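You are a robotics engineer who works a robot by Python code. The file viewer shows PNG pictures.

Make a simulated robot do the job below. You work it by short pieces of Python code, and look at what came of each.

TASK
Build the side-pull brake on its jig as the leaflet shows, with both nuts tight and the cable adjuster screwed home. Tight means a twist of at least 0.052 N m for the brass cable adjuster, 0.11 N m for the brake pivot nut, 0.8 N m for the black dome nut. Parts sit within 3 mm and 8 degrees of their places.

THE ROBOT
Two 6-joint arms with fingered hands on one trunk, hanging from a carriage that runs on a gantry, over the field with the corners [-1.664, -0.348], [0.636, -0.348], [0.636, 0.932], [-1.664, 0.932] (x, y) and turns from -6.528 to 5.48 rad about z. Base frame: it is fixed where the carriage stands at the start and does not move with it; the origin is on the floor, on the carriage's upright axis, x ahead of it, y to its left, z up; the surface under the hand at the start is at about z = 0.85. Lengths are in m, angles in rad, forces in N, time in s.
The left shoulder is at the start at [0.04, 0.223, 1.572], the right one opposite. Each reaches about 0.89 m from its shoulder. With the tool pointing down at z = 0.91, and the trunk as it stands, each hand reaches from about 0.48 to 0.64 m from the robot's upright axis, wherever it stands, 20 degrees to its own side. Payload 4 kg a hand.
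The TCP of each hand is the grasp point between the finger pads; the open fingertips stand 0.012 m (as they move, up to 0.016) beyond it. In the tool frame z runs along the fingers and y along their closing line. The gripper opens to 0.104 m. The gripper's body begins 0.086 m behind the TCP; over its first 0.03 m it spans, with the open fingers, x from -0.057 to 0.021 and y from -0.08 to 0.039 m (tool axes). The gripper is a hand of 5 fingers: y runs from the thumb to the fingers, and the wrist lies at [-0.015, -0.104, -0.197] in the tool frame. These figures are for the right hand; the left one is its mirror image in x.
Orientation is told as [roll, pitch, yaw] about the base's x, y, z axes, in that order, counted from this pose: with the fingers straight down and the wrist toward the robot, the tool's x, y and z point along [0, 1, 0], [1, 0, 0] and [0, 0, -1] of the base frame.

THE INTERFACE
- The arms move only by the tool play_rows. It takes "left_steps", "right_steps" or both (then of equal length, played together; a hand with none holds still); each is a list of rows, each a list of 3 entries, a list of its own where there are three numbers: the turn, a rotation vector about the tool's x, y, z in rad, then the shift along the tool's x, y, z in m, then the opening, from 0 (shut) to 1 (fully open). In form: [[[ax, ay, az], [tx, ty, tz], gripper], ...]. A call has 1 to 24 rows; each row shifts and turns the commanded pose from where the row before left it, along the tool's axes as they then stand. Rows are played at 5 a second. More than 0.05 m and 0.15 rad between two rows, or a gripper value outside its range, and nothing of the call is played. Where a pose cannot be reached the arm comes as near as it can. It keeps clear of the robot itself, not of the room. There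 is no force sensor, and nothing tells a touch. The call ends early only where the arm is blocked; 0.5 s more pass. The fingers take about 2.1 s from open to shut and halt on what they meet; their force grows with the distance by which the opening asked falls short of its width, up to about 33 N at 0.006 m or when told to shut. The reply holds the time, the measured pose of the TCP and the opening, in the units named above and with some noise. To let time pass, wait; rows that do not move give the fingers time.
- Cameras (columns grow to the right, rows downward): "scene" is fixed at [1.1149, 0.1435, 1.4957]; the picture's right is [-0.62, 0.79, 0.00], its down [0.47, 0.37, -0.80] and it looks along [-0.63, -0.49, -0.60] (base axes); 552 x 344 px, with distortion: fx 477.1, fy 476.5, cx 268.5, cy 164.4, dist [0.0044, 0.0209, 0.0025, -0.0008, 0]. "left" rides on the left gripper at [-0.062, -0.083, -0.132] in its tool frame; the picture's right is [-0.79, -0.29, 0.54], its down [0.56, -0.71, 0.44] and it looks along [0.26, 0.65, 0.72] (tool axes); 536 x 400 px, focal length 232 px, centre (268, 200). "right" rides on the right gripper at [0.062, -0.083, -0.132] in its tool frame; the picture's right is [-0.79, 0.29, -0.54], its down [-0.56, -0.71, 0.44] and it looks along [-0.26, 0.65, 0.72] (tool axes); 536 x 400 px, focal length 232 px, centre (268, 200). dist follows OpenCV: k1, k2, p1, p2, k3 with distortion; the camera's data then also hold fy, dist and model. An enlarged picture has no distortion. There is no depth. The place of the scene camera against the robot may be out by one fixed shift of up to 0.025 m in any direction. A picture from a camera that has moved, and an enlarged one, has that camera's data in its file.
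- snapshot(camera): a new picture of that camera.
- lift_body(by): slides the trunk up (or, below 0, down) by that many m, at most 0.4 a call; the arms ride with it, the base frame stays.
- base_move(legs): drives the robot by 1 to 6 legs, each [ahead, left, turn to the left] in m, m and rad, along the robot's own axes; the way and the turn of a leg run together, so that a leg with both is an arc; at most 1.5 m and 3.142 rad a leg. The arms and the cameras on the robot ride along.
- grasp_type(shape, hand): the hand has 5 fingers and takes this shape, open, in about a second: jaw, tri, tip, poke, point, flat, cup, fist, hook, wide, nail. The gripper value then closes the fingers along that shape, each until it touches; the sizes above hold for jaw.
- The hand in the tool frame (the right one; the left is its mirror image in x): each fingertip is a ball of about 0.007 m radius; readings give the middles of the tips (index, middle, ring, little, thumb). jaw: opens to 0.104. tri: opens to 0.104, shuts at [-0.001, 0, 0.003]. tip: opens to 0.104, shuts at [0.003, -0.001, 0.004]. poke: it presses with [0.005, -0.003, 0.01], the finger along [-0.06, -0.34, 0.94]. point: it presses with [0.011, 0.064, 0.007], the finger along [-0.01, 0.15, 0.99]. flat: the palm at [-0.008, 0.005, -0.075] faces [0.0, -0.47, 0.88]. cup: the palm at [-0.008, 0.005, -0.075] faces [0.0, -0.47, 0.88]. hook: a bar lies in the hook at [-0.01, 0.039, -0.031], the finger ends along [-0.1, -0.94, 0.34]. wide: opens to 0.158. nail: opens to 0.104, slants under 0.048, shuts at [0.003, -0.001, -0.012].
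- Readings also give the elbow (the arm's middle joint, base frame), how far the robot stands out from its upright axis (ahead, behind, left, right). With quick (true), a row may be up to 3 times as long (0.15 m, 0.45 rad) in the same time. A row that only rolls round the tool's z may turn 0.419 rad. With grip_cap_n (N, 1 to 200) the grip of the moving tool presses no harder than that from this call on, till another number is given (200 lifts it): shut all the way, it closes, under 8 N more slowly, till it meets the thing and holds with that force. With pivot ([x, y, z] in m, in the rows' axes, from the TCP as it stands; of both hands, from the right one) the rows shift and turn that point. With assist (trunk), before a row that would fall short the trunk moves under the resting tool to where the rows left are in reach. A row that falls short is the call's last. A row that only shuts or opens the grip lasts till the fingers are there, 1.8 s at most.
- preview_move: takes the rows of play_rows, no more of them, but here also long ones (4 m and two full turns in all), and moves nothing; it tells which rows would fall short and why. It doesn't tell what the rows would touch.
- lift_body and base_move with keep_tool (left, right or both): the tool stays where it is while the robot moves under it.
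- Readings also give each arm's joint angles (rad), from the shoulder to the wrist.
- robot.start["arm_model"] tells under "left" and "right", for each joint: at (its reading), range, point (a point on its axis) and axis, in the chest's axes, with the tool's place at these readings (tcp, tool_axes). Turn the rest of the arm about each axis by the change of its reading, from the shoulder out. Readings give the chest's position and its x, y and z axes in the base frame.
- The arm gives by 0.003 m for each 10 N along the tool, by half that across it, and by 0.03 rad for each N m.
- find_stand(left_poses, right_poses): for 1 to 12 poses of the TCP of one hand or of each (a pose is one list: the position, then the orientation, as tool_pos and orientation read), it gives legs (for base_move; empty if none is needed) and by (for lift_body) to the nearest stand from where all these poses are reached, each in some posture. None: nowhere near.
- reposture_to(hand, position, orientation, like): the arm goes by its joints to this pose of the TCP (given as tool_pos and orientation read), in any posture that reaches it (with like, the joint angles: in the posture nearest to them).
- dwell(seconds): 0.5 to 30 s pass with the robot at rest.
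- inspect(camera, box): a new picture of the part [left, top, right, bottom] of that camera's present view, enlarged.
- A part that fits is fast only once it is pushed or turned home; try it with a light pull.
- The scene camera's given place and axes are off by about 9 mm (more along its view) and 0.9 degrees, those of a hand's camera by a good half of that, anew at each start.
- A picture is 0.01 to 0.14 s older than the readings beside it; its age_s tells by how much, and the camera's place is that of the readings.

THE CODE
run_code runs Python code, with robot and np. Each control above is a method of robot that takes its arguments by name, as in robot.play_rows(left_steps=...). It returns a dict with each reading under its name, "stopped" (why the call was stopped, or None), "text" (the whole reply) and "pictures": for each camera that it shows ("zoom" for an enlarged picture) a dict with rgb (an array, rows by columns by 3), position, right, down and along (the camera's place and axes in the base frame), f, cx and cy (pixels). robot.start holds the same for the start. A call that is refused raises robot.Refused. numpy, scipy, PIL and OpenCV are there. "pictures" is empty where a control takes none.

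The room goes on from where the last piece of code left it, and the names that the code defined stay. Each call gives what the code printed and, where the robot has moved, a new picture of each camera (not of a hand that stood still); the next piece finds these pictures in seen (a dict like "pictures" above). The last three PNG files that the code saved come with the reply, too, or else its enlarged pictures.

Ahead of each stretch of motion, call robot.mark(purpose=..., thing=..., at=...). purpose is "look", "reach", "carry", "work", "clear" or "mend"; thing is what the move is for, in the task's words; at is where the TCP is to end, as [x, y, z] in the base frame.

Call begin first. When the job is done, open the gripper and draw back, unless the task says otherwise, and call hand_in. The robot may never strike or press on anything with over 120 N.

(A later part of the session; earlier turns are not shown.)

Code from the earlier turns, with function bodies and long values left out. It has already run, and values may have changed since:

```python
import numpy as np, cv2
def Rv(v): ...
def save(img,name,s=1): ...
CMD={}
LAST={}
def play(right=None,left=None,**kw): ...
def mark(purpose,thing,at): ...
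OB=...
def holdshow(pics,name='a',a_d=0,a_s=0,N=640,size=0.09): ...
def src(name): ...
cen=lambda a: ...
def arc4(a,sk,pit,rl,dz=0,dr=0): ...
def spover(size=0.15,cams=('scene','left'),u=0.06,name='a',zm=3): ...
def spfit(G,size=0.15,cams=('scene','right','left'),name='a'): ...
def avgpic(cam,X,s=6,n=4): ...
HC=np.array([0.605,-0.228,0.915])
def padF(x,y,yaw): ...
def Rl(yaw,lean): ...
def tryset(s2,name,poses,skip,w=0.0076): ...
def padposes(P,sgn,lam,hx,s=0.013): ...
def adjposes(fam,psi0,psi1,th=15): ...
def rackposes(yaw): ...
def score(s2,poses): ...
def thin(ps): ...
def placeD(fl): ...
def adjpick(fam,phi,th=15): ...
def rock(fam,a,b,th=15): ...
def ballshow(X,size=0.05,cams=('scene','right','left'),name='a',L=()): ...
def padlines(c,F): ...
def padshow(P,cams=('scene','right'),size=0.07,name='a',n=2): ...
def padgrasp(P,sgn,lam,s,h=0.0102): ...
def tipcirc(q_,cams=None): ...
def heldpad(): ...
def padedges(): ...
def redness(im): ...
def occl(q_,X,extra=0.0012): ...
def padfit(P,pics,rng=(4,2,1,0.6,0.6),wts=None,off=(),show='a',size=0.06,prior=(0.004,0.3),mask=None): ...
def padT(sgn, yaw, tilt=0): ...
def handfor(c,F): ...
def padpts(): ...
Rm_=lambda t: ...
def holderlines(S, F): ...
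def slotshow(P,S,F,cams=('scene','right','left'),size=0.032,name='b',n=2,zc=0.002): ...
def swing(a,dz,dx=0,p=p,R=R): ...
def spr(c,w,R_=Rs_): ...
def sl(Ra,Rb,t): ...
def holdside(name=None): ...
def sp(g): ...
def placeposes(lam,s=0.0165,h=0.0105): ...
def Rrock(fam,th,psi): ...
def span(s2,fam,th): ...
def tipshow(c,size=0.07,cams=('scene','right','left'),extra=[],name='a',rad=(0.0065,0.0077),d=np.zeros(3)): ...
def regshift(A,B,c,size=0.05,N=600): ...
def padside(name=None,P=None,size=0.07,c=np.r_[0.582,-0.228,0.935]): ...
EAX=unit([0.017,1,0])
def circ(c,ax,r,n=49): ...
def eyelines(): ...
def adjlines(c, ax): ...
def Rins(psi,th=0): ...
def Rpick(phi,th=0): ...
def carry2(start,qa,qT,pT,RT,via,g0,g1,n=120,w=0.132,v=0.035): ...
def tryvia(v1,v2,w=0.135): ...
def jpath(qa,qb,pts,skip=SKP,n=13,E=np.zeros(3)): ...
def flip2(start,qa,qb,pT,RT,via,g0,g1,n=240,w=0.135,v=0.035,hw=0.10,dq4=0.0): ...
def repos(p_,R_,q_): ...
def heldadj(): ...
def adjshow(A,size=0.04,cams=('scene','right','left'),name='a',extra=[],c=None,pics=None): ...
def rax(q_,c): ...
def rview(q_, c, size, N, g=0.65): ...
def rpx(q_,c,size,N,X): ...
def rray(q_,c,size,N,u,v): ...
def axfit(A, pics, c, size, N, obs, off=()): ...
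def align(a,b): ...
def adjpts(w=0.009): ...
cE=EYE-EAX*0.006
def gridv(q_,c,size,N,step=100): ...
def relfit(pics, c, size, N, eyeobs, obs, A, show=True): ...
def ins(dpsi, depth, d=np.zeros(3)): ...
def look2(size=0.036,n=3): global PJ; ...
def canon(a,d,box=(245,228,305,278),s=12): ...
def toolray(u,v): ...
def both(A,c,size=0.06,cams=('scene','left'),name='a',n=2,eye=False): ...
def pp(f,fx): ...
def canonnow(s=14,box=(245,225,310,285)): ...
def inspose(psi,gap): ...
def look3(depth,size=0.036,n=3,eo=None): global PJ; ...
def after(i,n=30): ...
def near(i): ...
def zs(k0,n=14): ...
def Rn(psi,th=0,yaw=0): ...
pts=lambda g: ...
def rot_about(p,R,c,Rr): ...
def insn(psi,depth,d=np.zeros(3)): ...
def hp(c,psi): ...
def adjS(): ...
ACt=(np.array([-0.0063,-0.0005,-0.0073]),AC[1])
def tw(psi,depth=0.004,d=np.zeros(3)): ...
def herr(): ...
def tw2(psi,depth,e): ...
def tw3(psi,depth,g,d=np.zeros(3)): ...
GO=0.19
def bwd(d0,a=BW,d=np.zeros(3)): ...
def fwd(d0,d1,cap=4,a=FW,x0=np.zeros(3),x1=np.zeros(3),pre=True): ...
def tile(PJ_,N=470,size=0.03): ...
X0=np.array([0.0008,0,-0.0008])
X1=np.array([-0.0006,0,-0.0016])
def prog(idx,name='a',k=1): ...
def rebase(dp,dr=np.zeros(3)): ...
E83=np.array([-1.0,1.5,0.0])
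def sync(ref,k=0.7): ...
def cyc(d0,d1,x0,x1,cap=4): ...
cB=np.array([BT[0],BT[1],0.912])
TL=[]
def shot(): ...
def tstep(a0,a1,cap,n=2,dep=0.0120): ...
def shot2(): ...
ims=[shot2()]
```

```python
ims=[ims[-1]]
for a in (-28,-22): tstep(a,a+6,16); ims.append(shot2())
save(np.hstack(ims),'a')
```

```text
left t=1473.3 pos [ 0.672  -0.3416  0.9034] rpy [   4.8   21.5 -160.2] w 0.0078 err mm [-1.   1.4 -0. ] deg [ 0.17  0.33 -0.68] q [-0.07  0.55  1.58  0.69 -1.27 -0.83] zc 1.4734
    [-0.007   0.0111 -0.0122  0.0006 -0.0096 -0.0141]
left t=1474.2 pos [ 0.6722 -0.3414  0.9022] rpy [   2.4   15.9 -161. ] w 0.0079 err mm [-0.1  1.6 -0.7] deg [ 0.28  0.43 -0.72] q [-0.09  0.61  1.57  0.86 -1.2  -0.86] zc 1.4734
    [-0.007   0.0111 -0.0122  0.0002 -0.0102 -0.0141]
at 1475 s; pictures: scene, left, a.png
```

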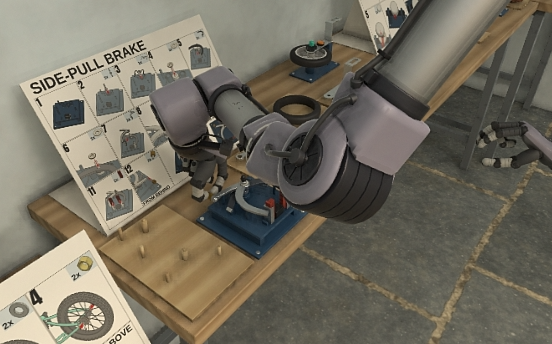

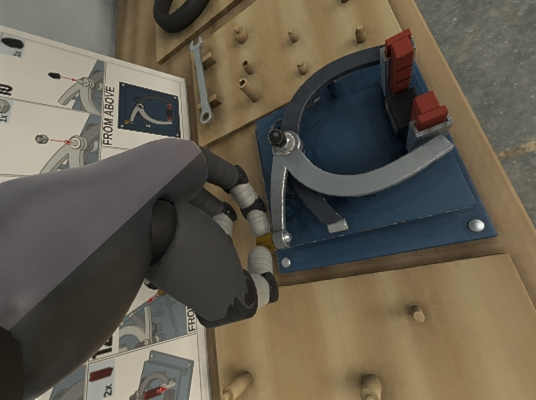

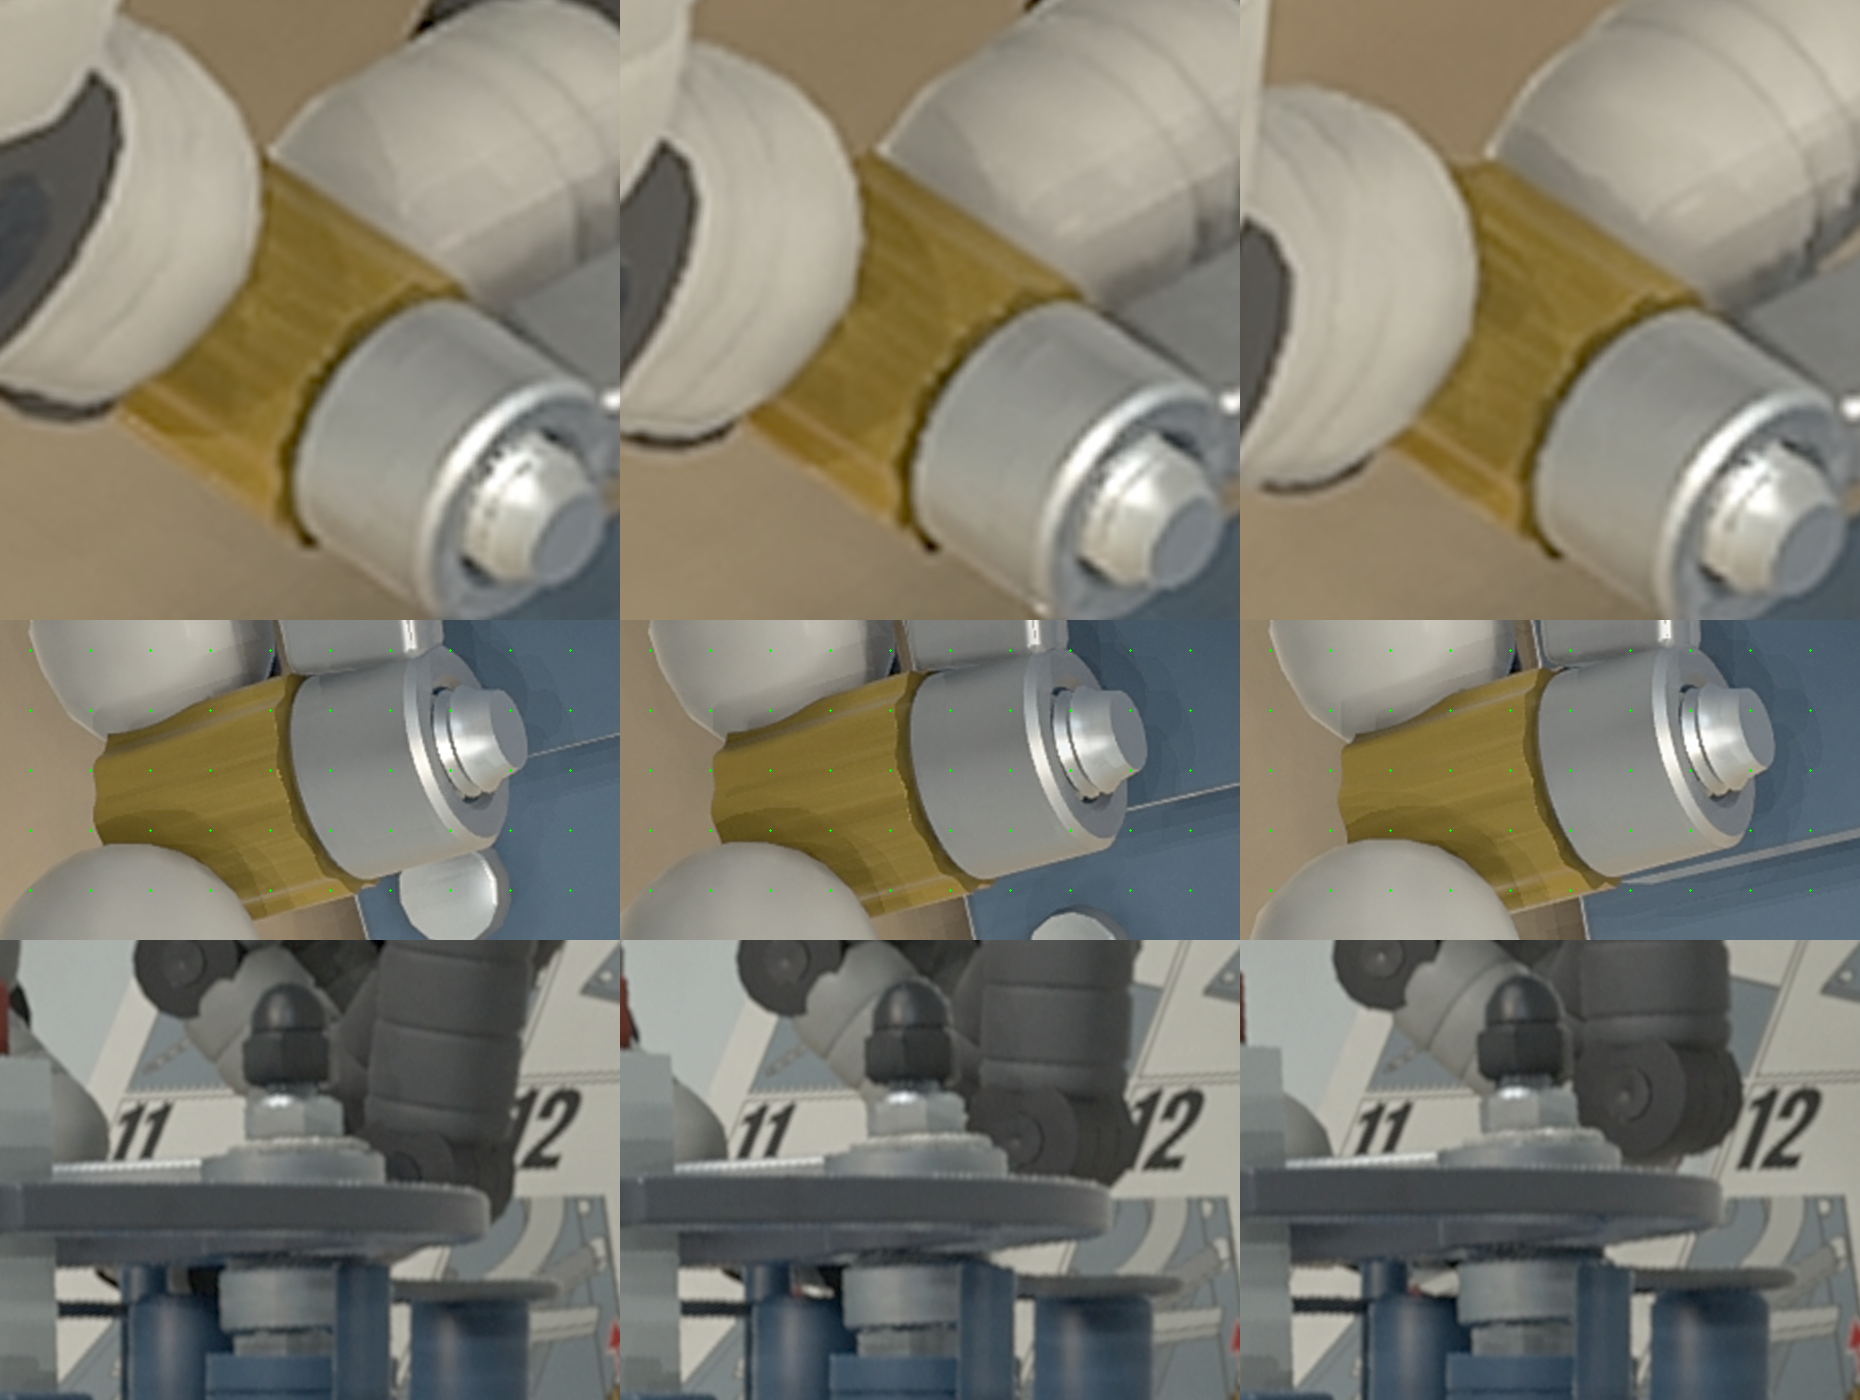

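```python
mark('clear','brass cable adjuster, grip eased so the brake settles',CMD['left'][0])
p,R,_=tw3(-18,0.0120-0.0012*65/111-0.0006,0.0,X0+(X1-X0)*65/111+[0,0,0.0006])
play(left=[(p,R,0.0),(p,R,0.0)],grip_cap_n=2); ims=[shot2()]
play(left=[(p,R,GO)]); ims.append(shot2()); save(np.hstack(ims),'a')
holdshow([avgpic('scene',HC,6,2)],'b',N=950,size=0.08)
```

```text
left t=1475.3 pos [ 0.6719 -0.3409  0.9051] rpy [   3.3   17.7 -160.8] w 0.0086 err mm [-0.6  2.7  1.3] deg [ 0.11  0.44 -0.76] q [-0.09  0.6   1.58  0.81 -1.22 -0.84] zc 1.4734
left t=1477.0 pos [ 0.6716 -0.3406  0.9048] rpy [   3.3   17.6 -160.8] w 0.0194 err mm [-0.9  3.1  1.1] deg [ 0.08  0.51 -0.76] q [-0.09  0.6   1.58  0.81 -1.22 -0.84] zc 1.4734
at 1477 s; pictures: scene, left, a.png, b.png
```

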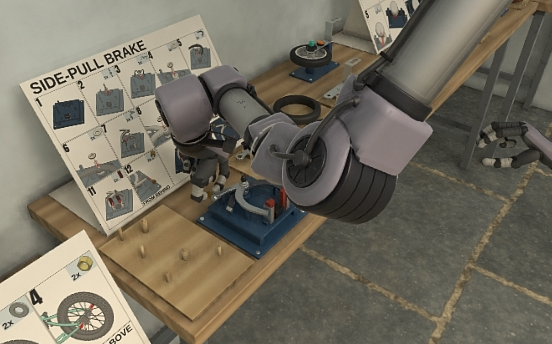

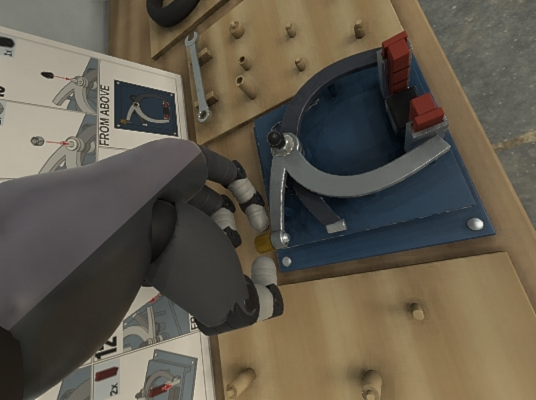

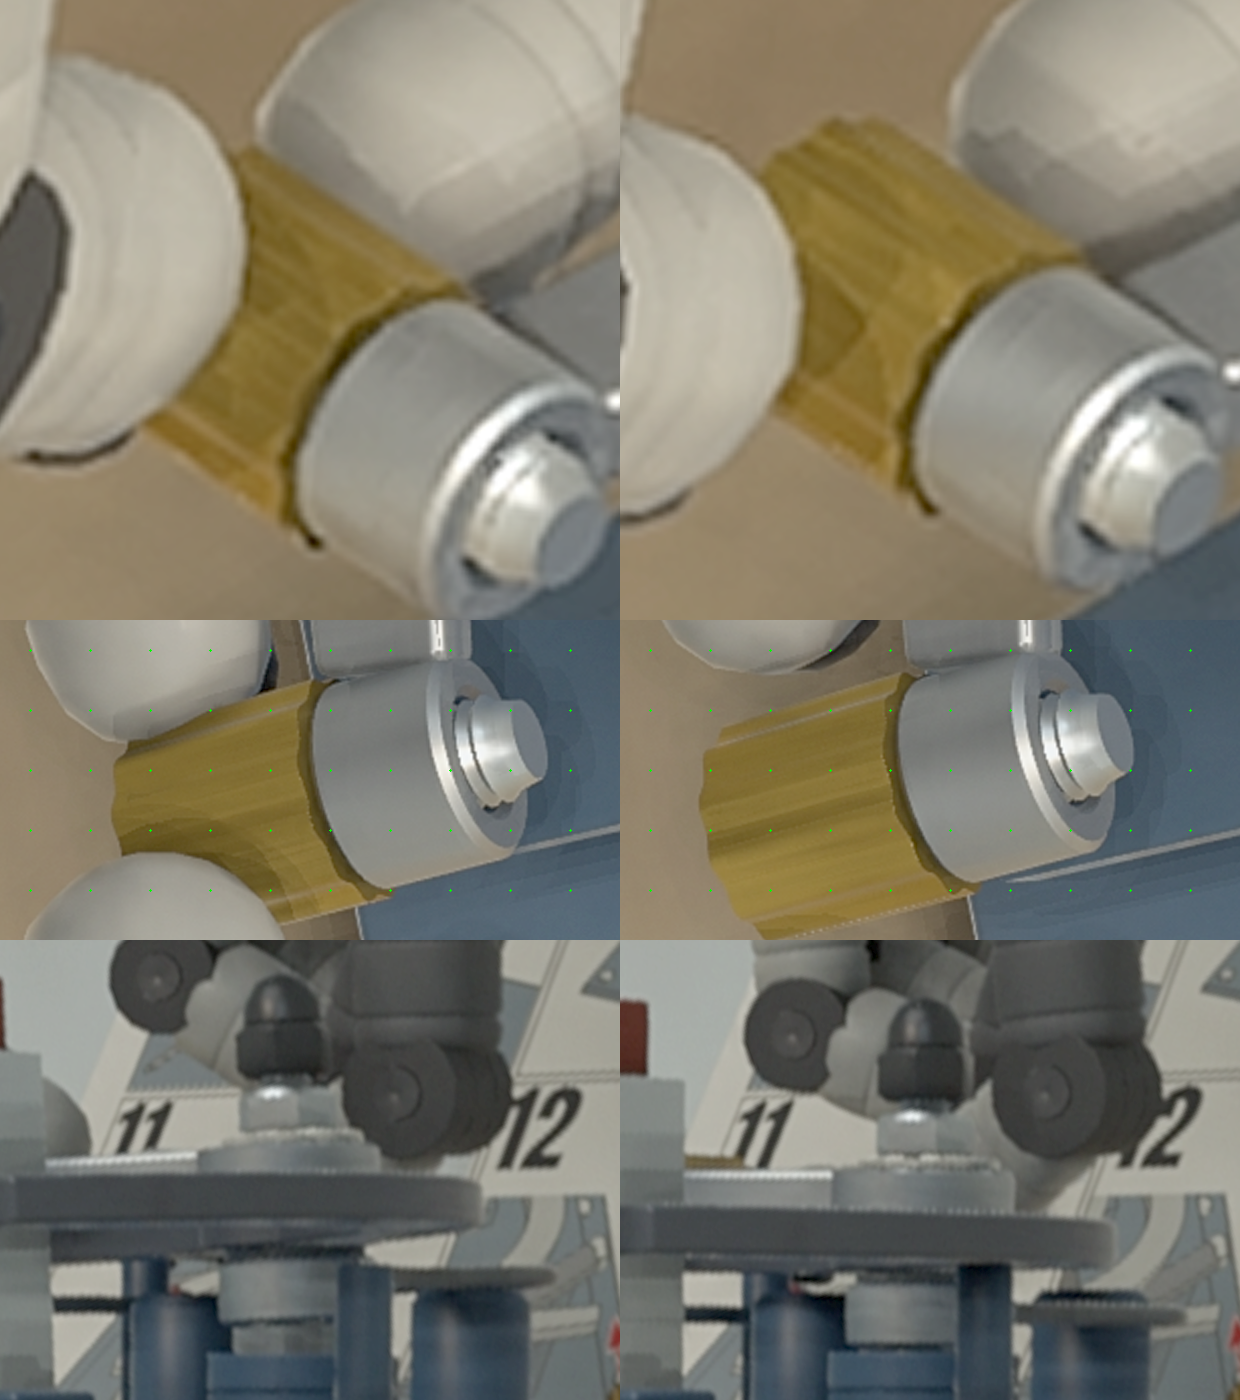

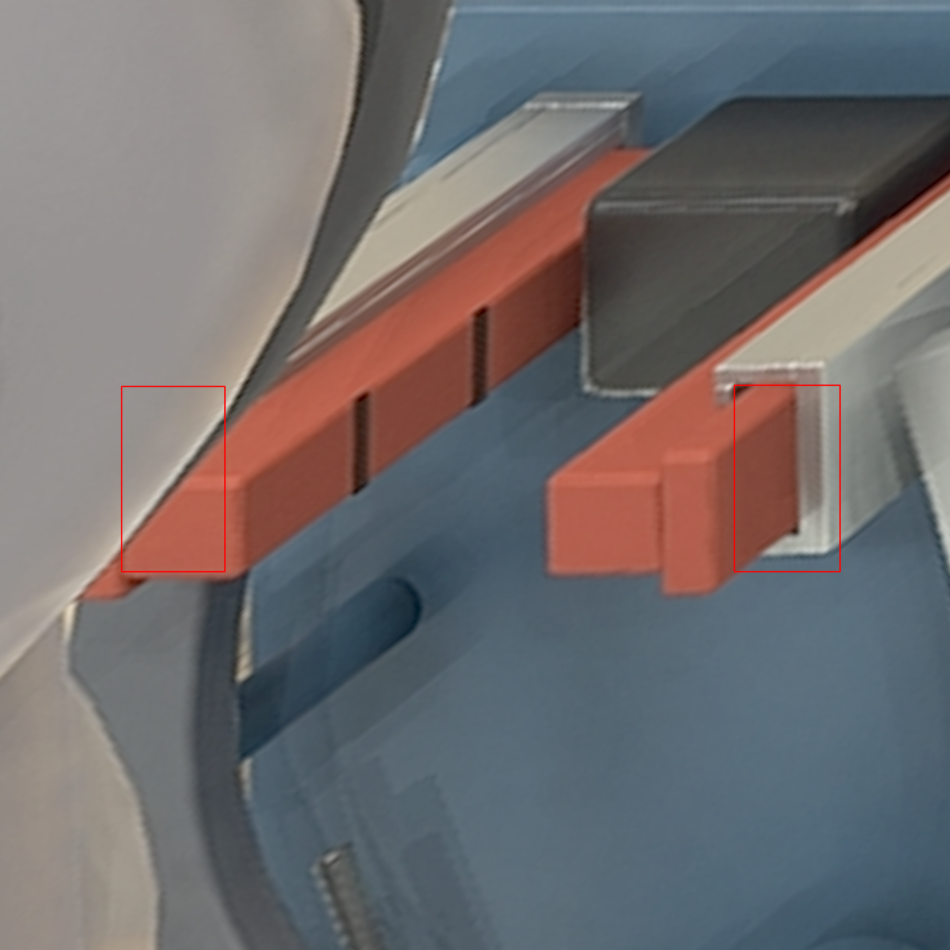

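```python
import re
p,R=CMD['left']; p=p+[-0.0003,-0.0008,0.0]; cH=p+R@ACt[0]
def tw4(d): 
    Rr=Rv(EAX*np.radians(d)); return (cH+Rr@(p-cH),Rr@R,0.0)
mark('work','brass cable adjuster, tightened',tw4(18)[0])
play(left=[(p,R,GO*0.8),tw4(0)],grip_cap_n=26); print(np.array(LAST['left_fingertips'])[[0,4]].ravel()); ims=[shot2()]
for d in (0,6):
    play(left=[tw4(d+3),tw4(d+6)]); print(np.array(LAST['left_fingertips'])[[0,4]].ravel()); ims.append(shot2())
save(np.hstack(ims),'a')
```

```text
left t=1478.7 pos [ 0.6717 -0.3405  0.9047] rpy [   3.3   17.6 -160.8] w 0.0103 err mm [-0.5  3.9  1. ] deg [ 0.07  0.53 -0.76] q [-0.09  0.6   1.58  0.81 -1.22 -0.84] zc 1.4734
[-0.0067  0.012  -0.0132 -0.0004 -0.0089 -0.0138]
left t=1479.6 pos [ 0.6702 -0.341   0.9034] rpy [   1.1   12.1 -161.4] w 0.01 err mm [-1.2  3.4  0. ] deg [ 0.17  0.38 -0.86] q [-0.1   0.65  1.56  0.98 -1.15 -0.89] zc 1.4734
[-0.0067  0.0115 -0.0114 -0.0004 -0.0089 -0.0138]
left t=1480.4 pos [ 0.6703 -0.3412  0.9029] rpy [  -0.9    6.6 -161.8] w 0.0089 err mm [-0.4  3.2 -0.1] deg [ 0.09  0.23 -0.91] q [-0.11  0.7   1.51  1.15 -1.09 -0.97] zc 1.4734
[-0.0067  0.0115 -0.0114 -0.0004 -0.0089 -0.0138]
at 1481 s; pictures: scene, left, a.png
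```

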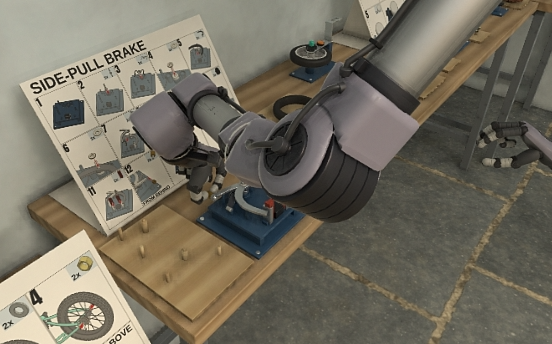

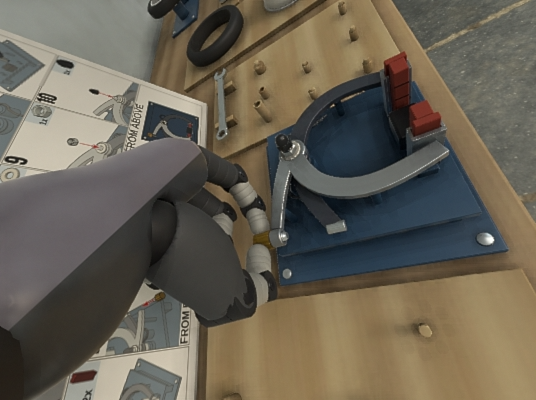

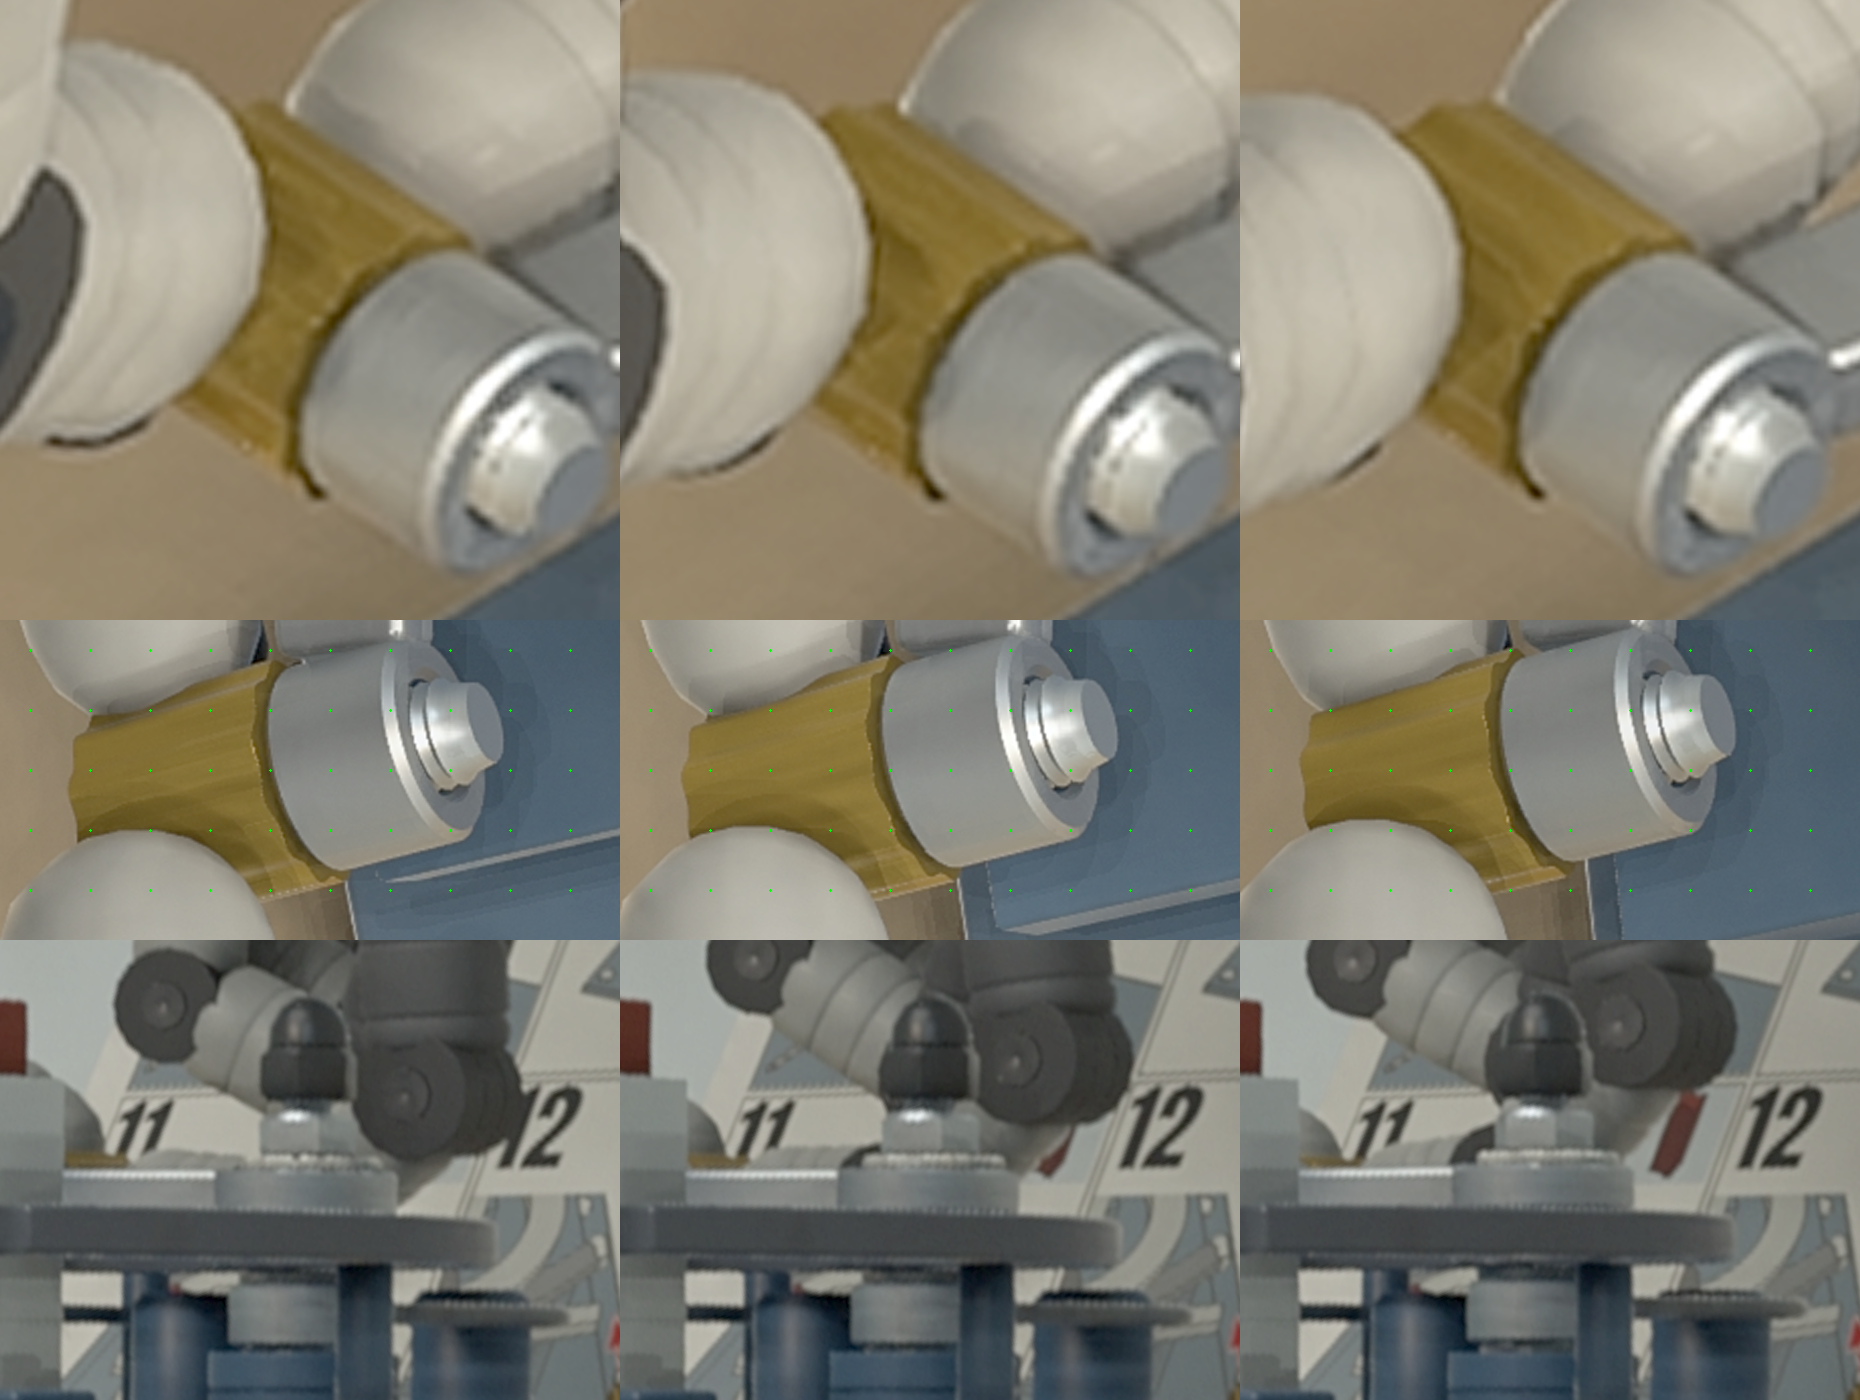

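```python
BX=[(215,35),(225,115),(345,50),(480,60),(480,245),(300,290),(425,345),(120,125),(35,160),(490,360),(260,370),(500,150)]
def probe():
    return [robot.inspect(camera='left',box=[max(0,u-32),max(0,v-26),min(536,u+32),min(400,v+26)])['pictures']['zoom'] for u,v in BX]
r=play(left=[tw4(15),tw4(18)]); FA=r['pictures']['left'] if 'left' in r['pictures'] else None; print(list(r['pictures'])); QA=probe(); print(np.array(LAST['left_fingertips'])[[0,4]].ravel())
ims=[ims[-1],shot2()]; save(np.hstack(ims),'a'); QA2=probe()
print(QA[0]['rgb'].shape,{k:v for k,v in QA[0].items() if k!='rgb'})
save(np.vstack([np.hstack([cv2.resize(q_['rgb'],(400,325)) for q_ in QA[i:i+4]]) for i in (0,4,8)]),'b')
```

```text
left t=1481.3 pos [ 0.6683 -0.3412  0.9022] rpy [  -3.1    1.  -162.1] w 0.0089 err mm [-1.7  3.2 -0.7] deg [ 0.23  0.26 -1.06] q [-0.12  0.74  1.46  1.34 -1.05 -1.07] zc 1.4734
[]
[-0.0067  0.0115 -0.0114 -0.0004 -0.0089 -0.0138]
(400, 536, 3) {'position': array([ 0.7283, -0.2653,  1.0381]), 'right': array([ 0.0309,  0.8688, -0.4942]), 'down': array([ 0.8438, -0.2877, -0.453 ]), 'along': array([-0.5359, -0.403 , -0.7419]), 'f': 1780.5, 'cx': 675.7, 'cy': 1469.2, 'age_s': 0.014}
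at 1481 s; pictures: scene, left, a.png, b.png
```

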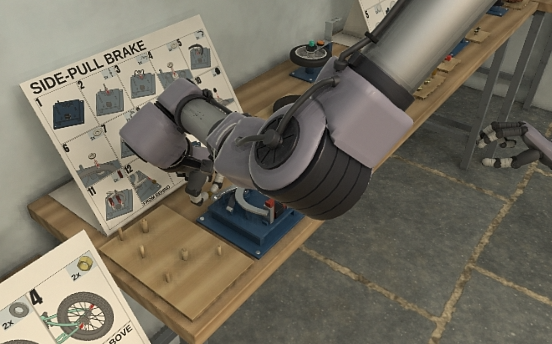

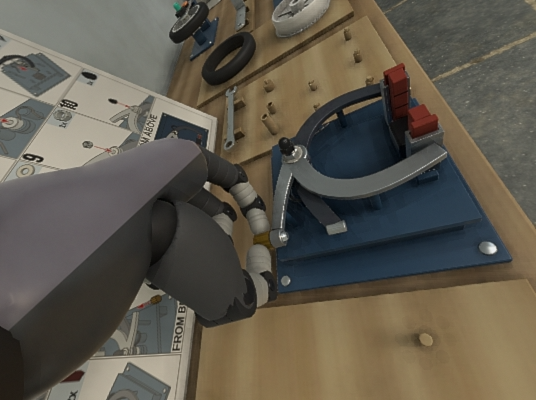

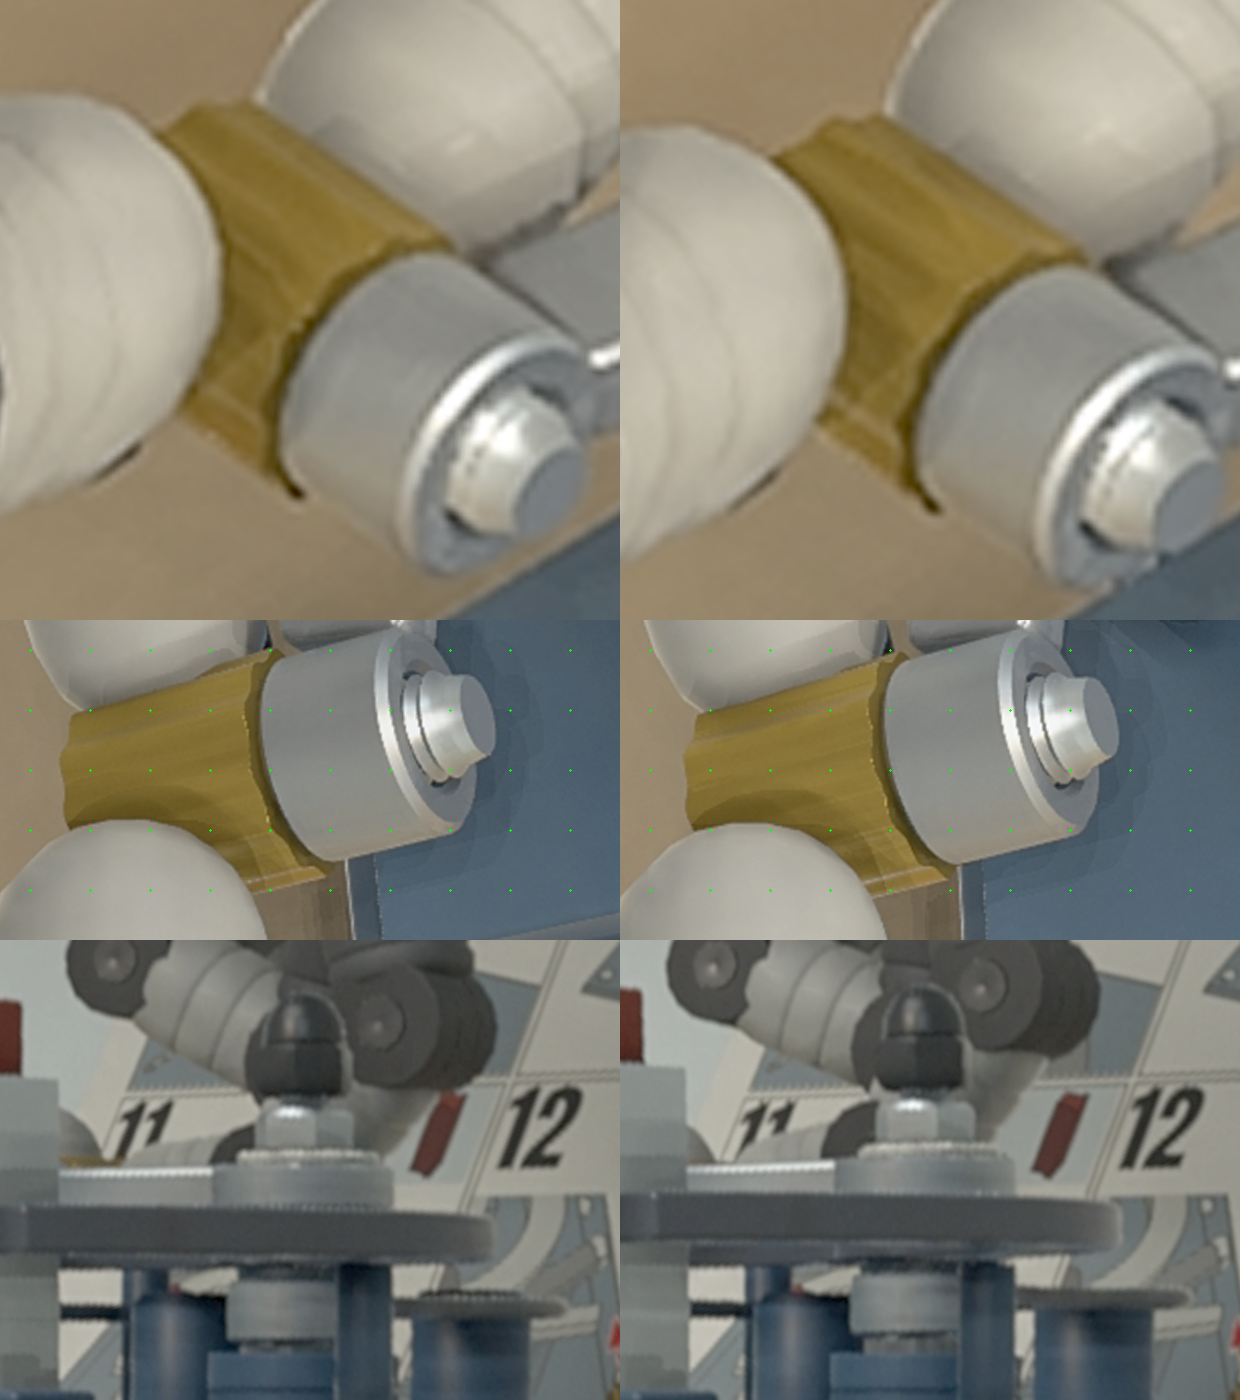

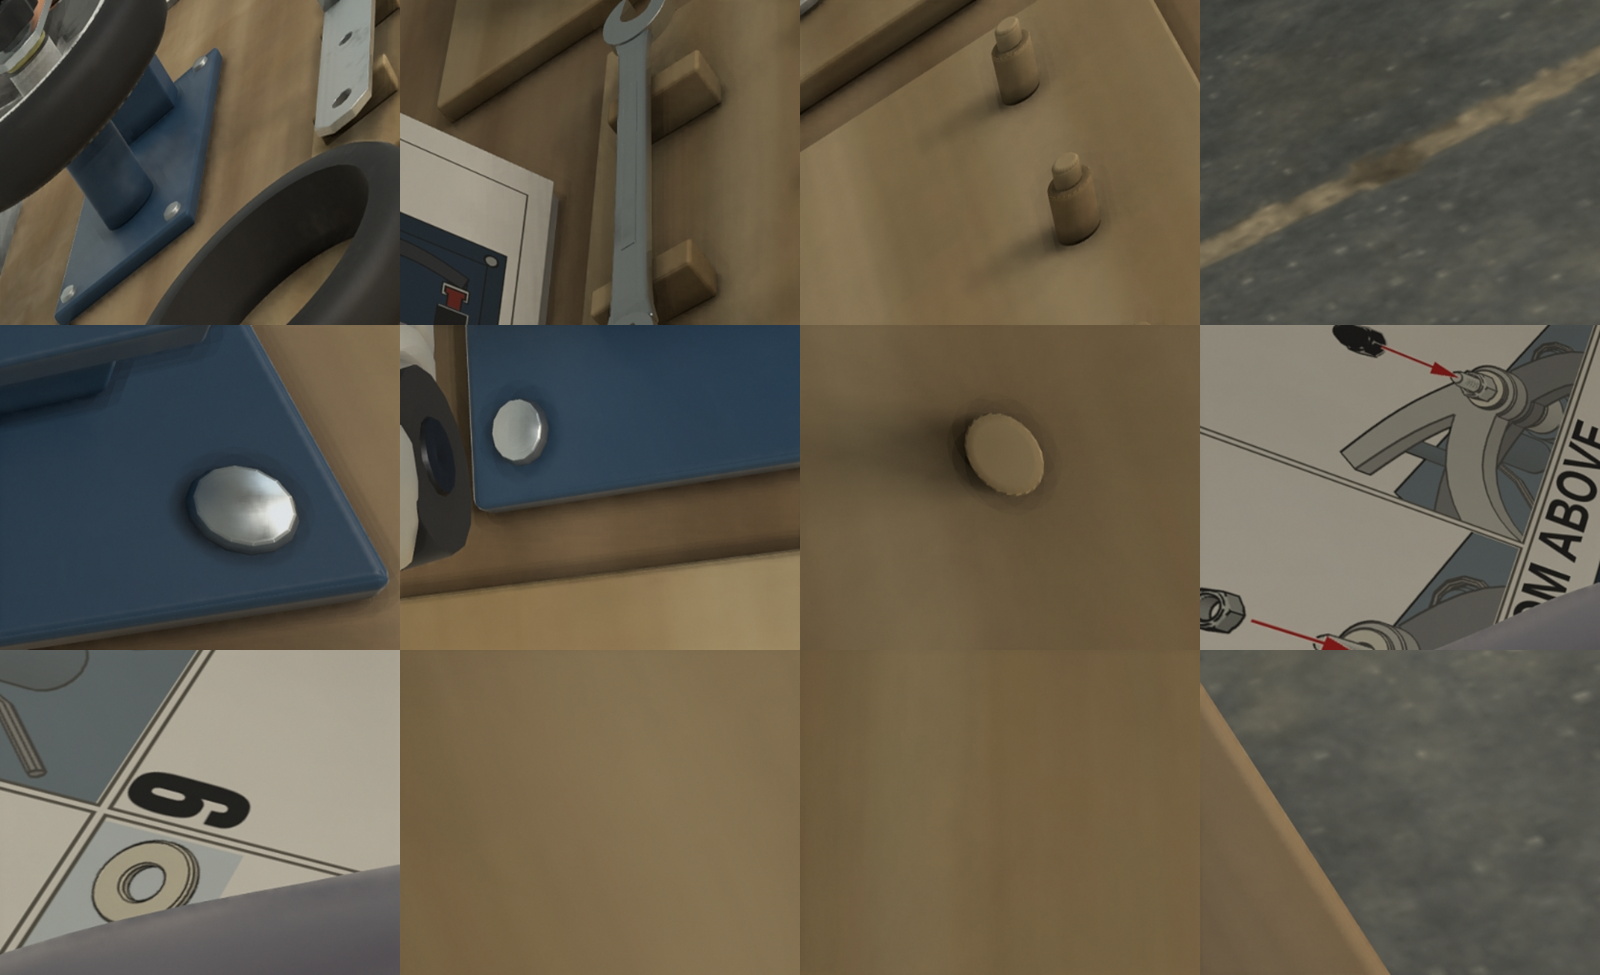

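```python
r=play(left=[tw4(21),tw4(24)]); BX=[(222,55),(232,135),(348,70),(480,70),(485,255),(310,290),(428,350),(125,135),(40,150),(130,375),(300,35),(420,20)]
QA=probe(); print(np.array(LAST['left_fingertips'])[[0,4]].ravel())
ims=[ims[-1],shot2()]; save(np.hstack(ims),'a'); QA2=probe()
save(np.vstack([np.hstack([cv2.resize(q_['rgb'],(400,325)) for q_ in QA[i:i+4]]) for i in (0,4,8)]),'b')
```

```text
left t=1482.0 pos [ 0.6687 -0.3408  0.9034] rpy [  -5.    -4.5 -162.1] w 0.0087 err mm [-0.4  3.6  0.7] deg [ 0.15  0.1  -1.15] q [-0.11  0.77  1.39  1.52 -1.04 -1.19] zc 1.4734
[-0.0067  0.0115 -0.0114 -0.0004 -0.0089 -0.0138]
at 1482 s; pictures: scene, left, a.png, b.png
```

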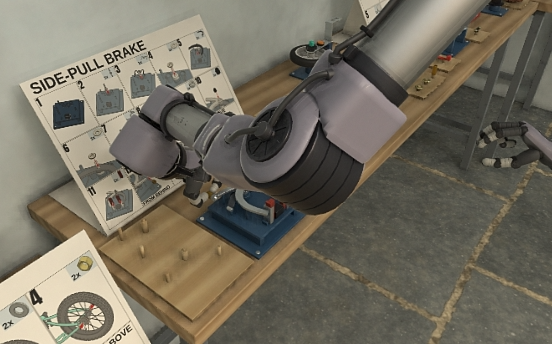

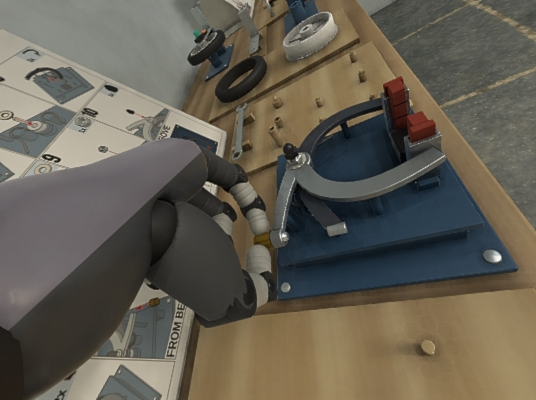

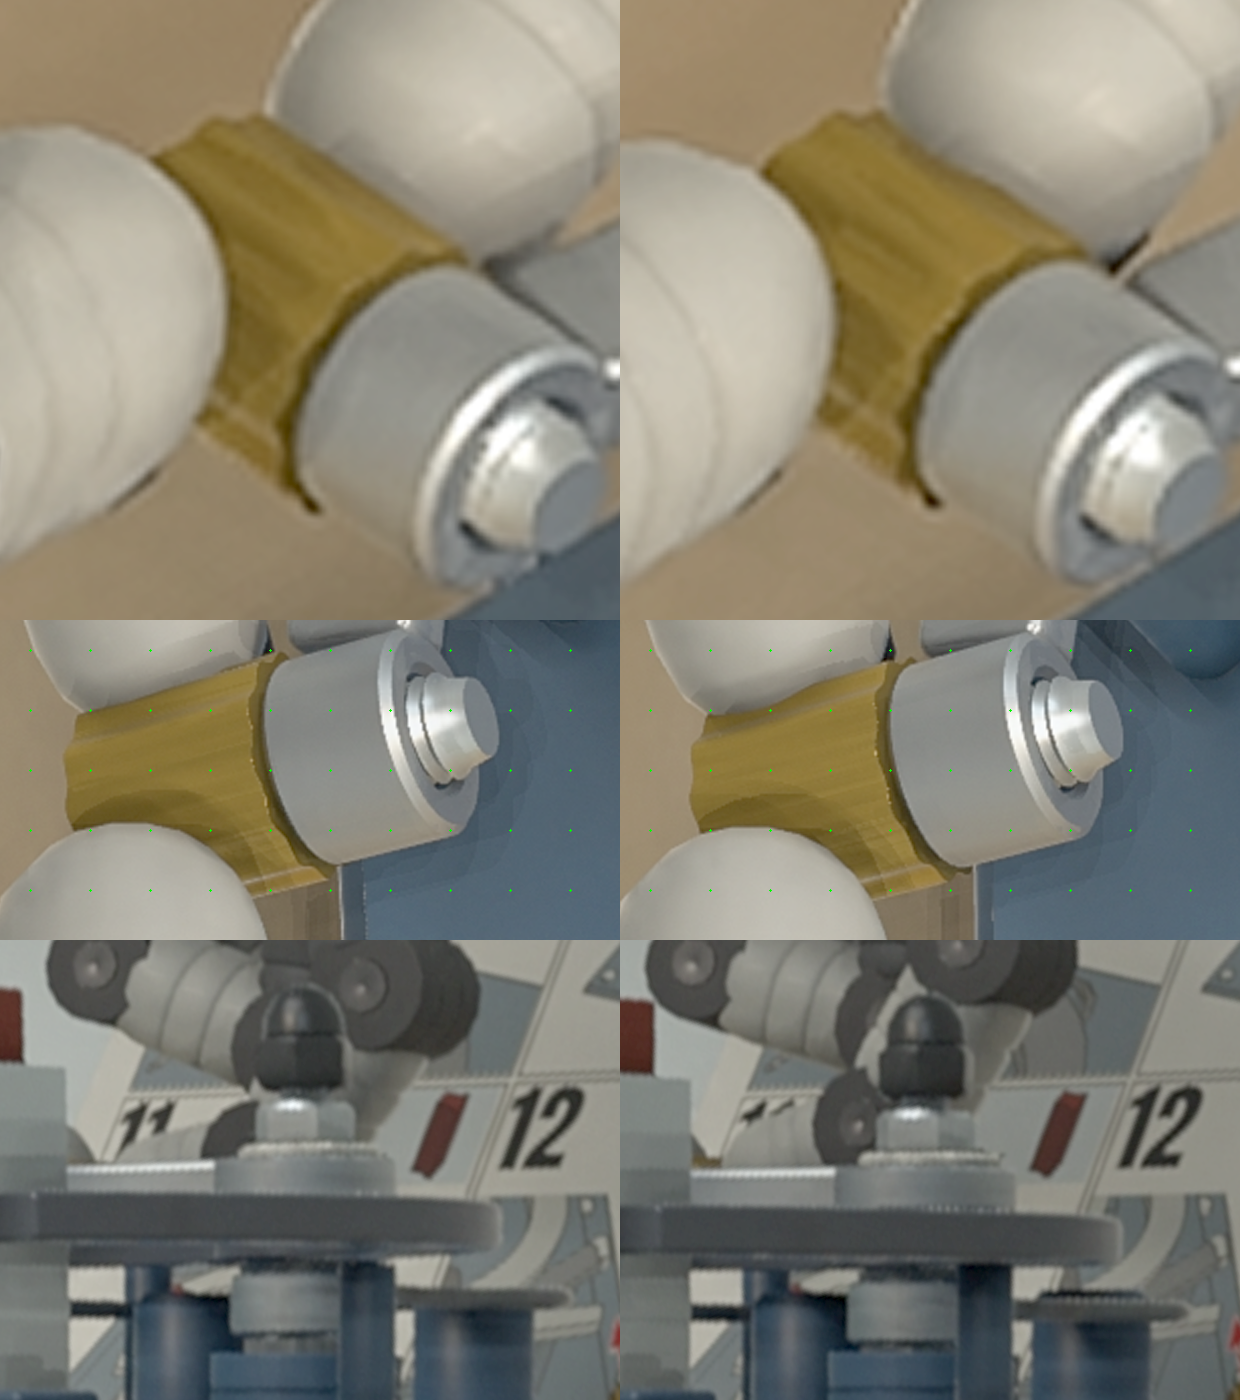

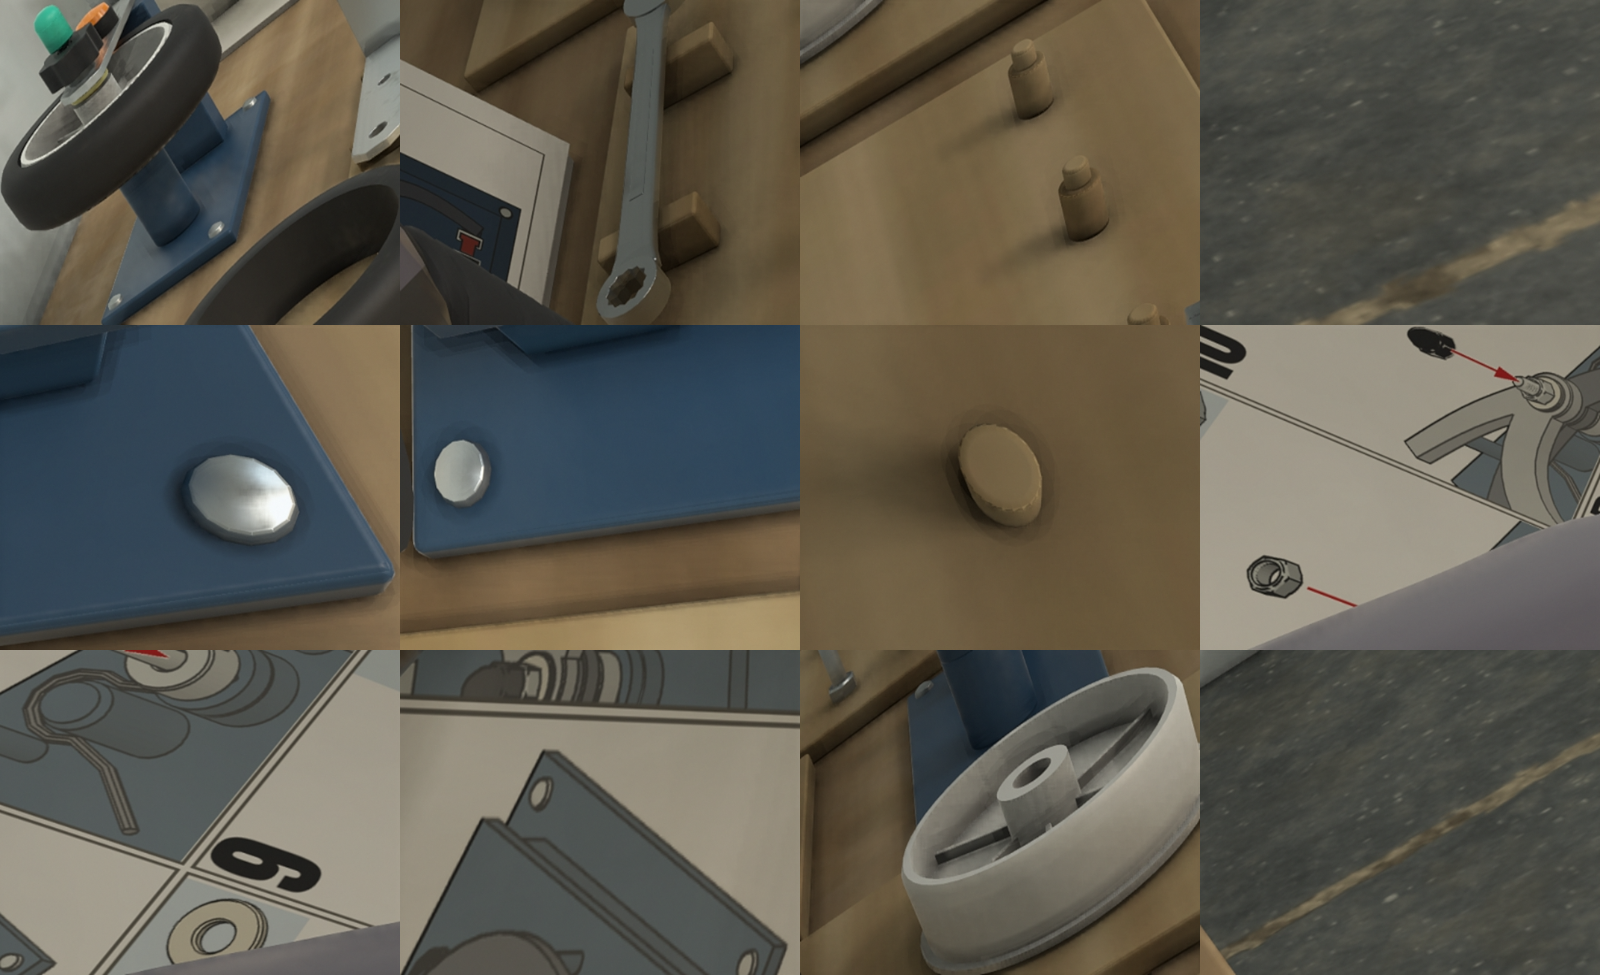

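```python
p,R=CMD['left']; mark('clear','brass cable adjuster, let go',p)
r=play(left=[(p,R,GO)]); QB=probe(); QB2=probe()
src('camRt'); print(OB['leaflet'](np.array([[0.6,-0.44,0.9],[0.6,-0.44,1.0],[0.6,-0.5,1.0]])))
```

```text
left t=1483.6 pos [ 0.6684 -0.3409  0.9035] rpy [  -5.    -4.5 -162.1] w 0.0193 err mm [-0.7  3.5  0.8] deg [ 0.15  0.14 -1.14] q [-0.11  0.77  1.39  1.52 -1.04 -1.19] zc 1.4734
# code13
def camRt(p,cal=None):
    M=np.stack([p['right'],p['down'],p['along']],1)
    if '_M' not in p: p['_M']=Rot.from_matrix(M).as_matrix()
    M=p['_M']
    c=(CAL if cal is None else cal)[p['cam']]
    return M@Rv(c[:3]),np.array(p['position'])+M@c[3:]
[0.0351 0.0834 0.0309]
at 1484 s; pictures: scene, left, 7994_zoom.png, 7995_zoom.png, 7996_zoom.png
```

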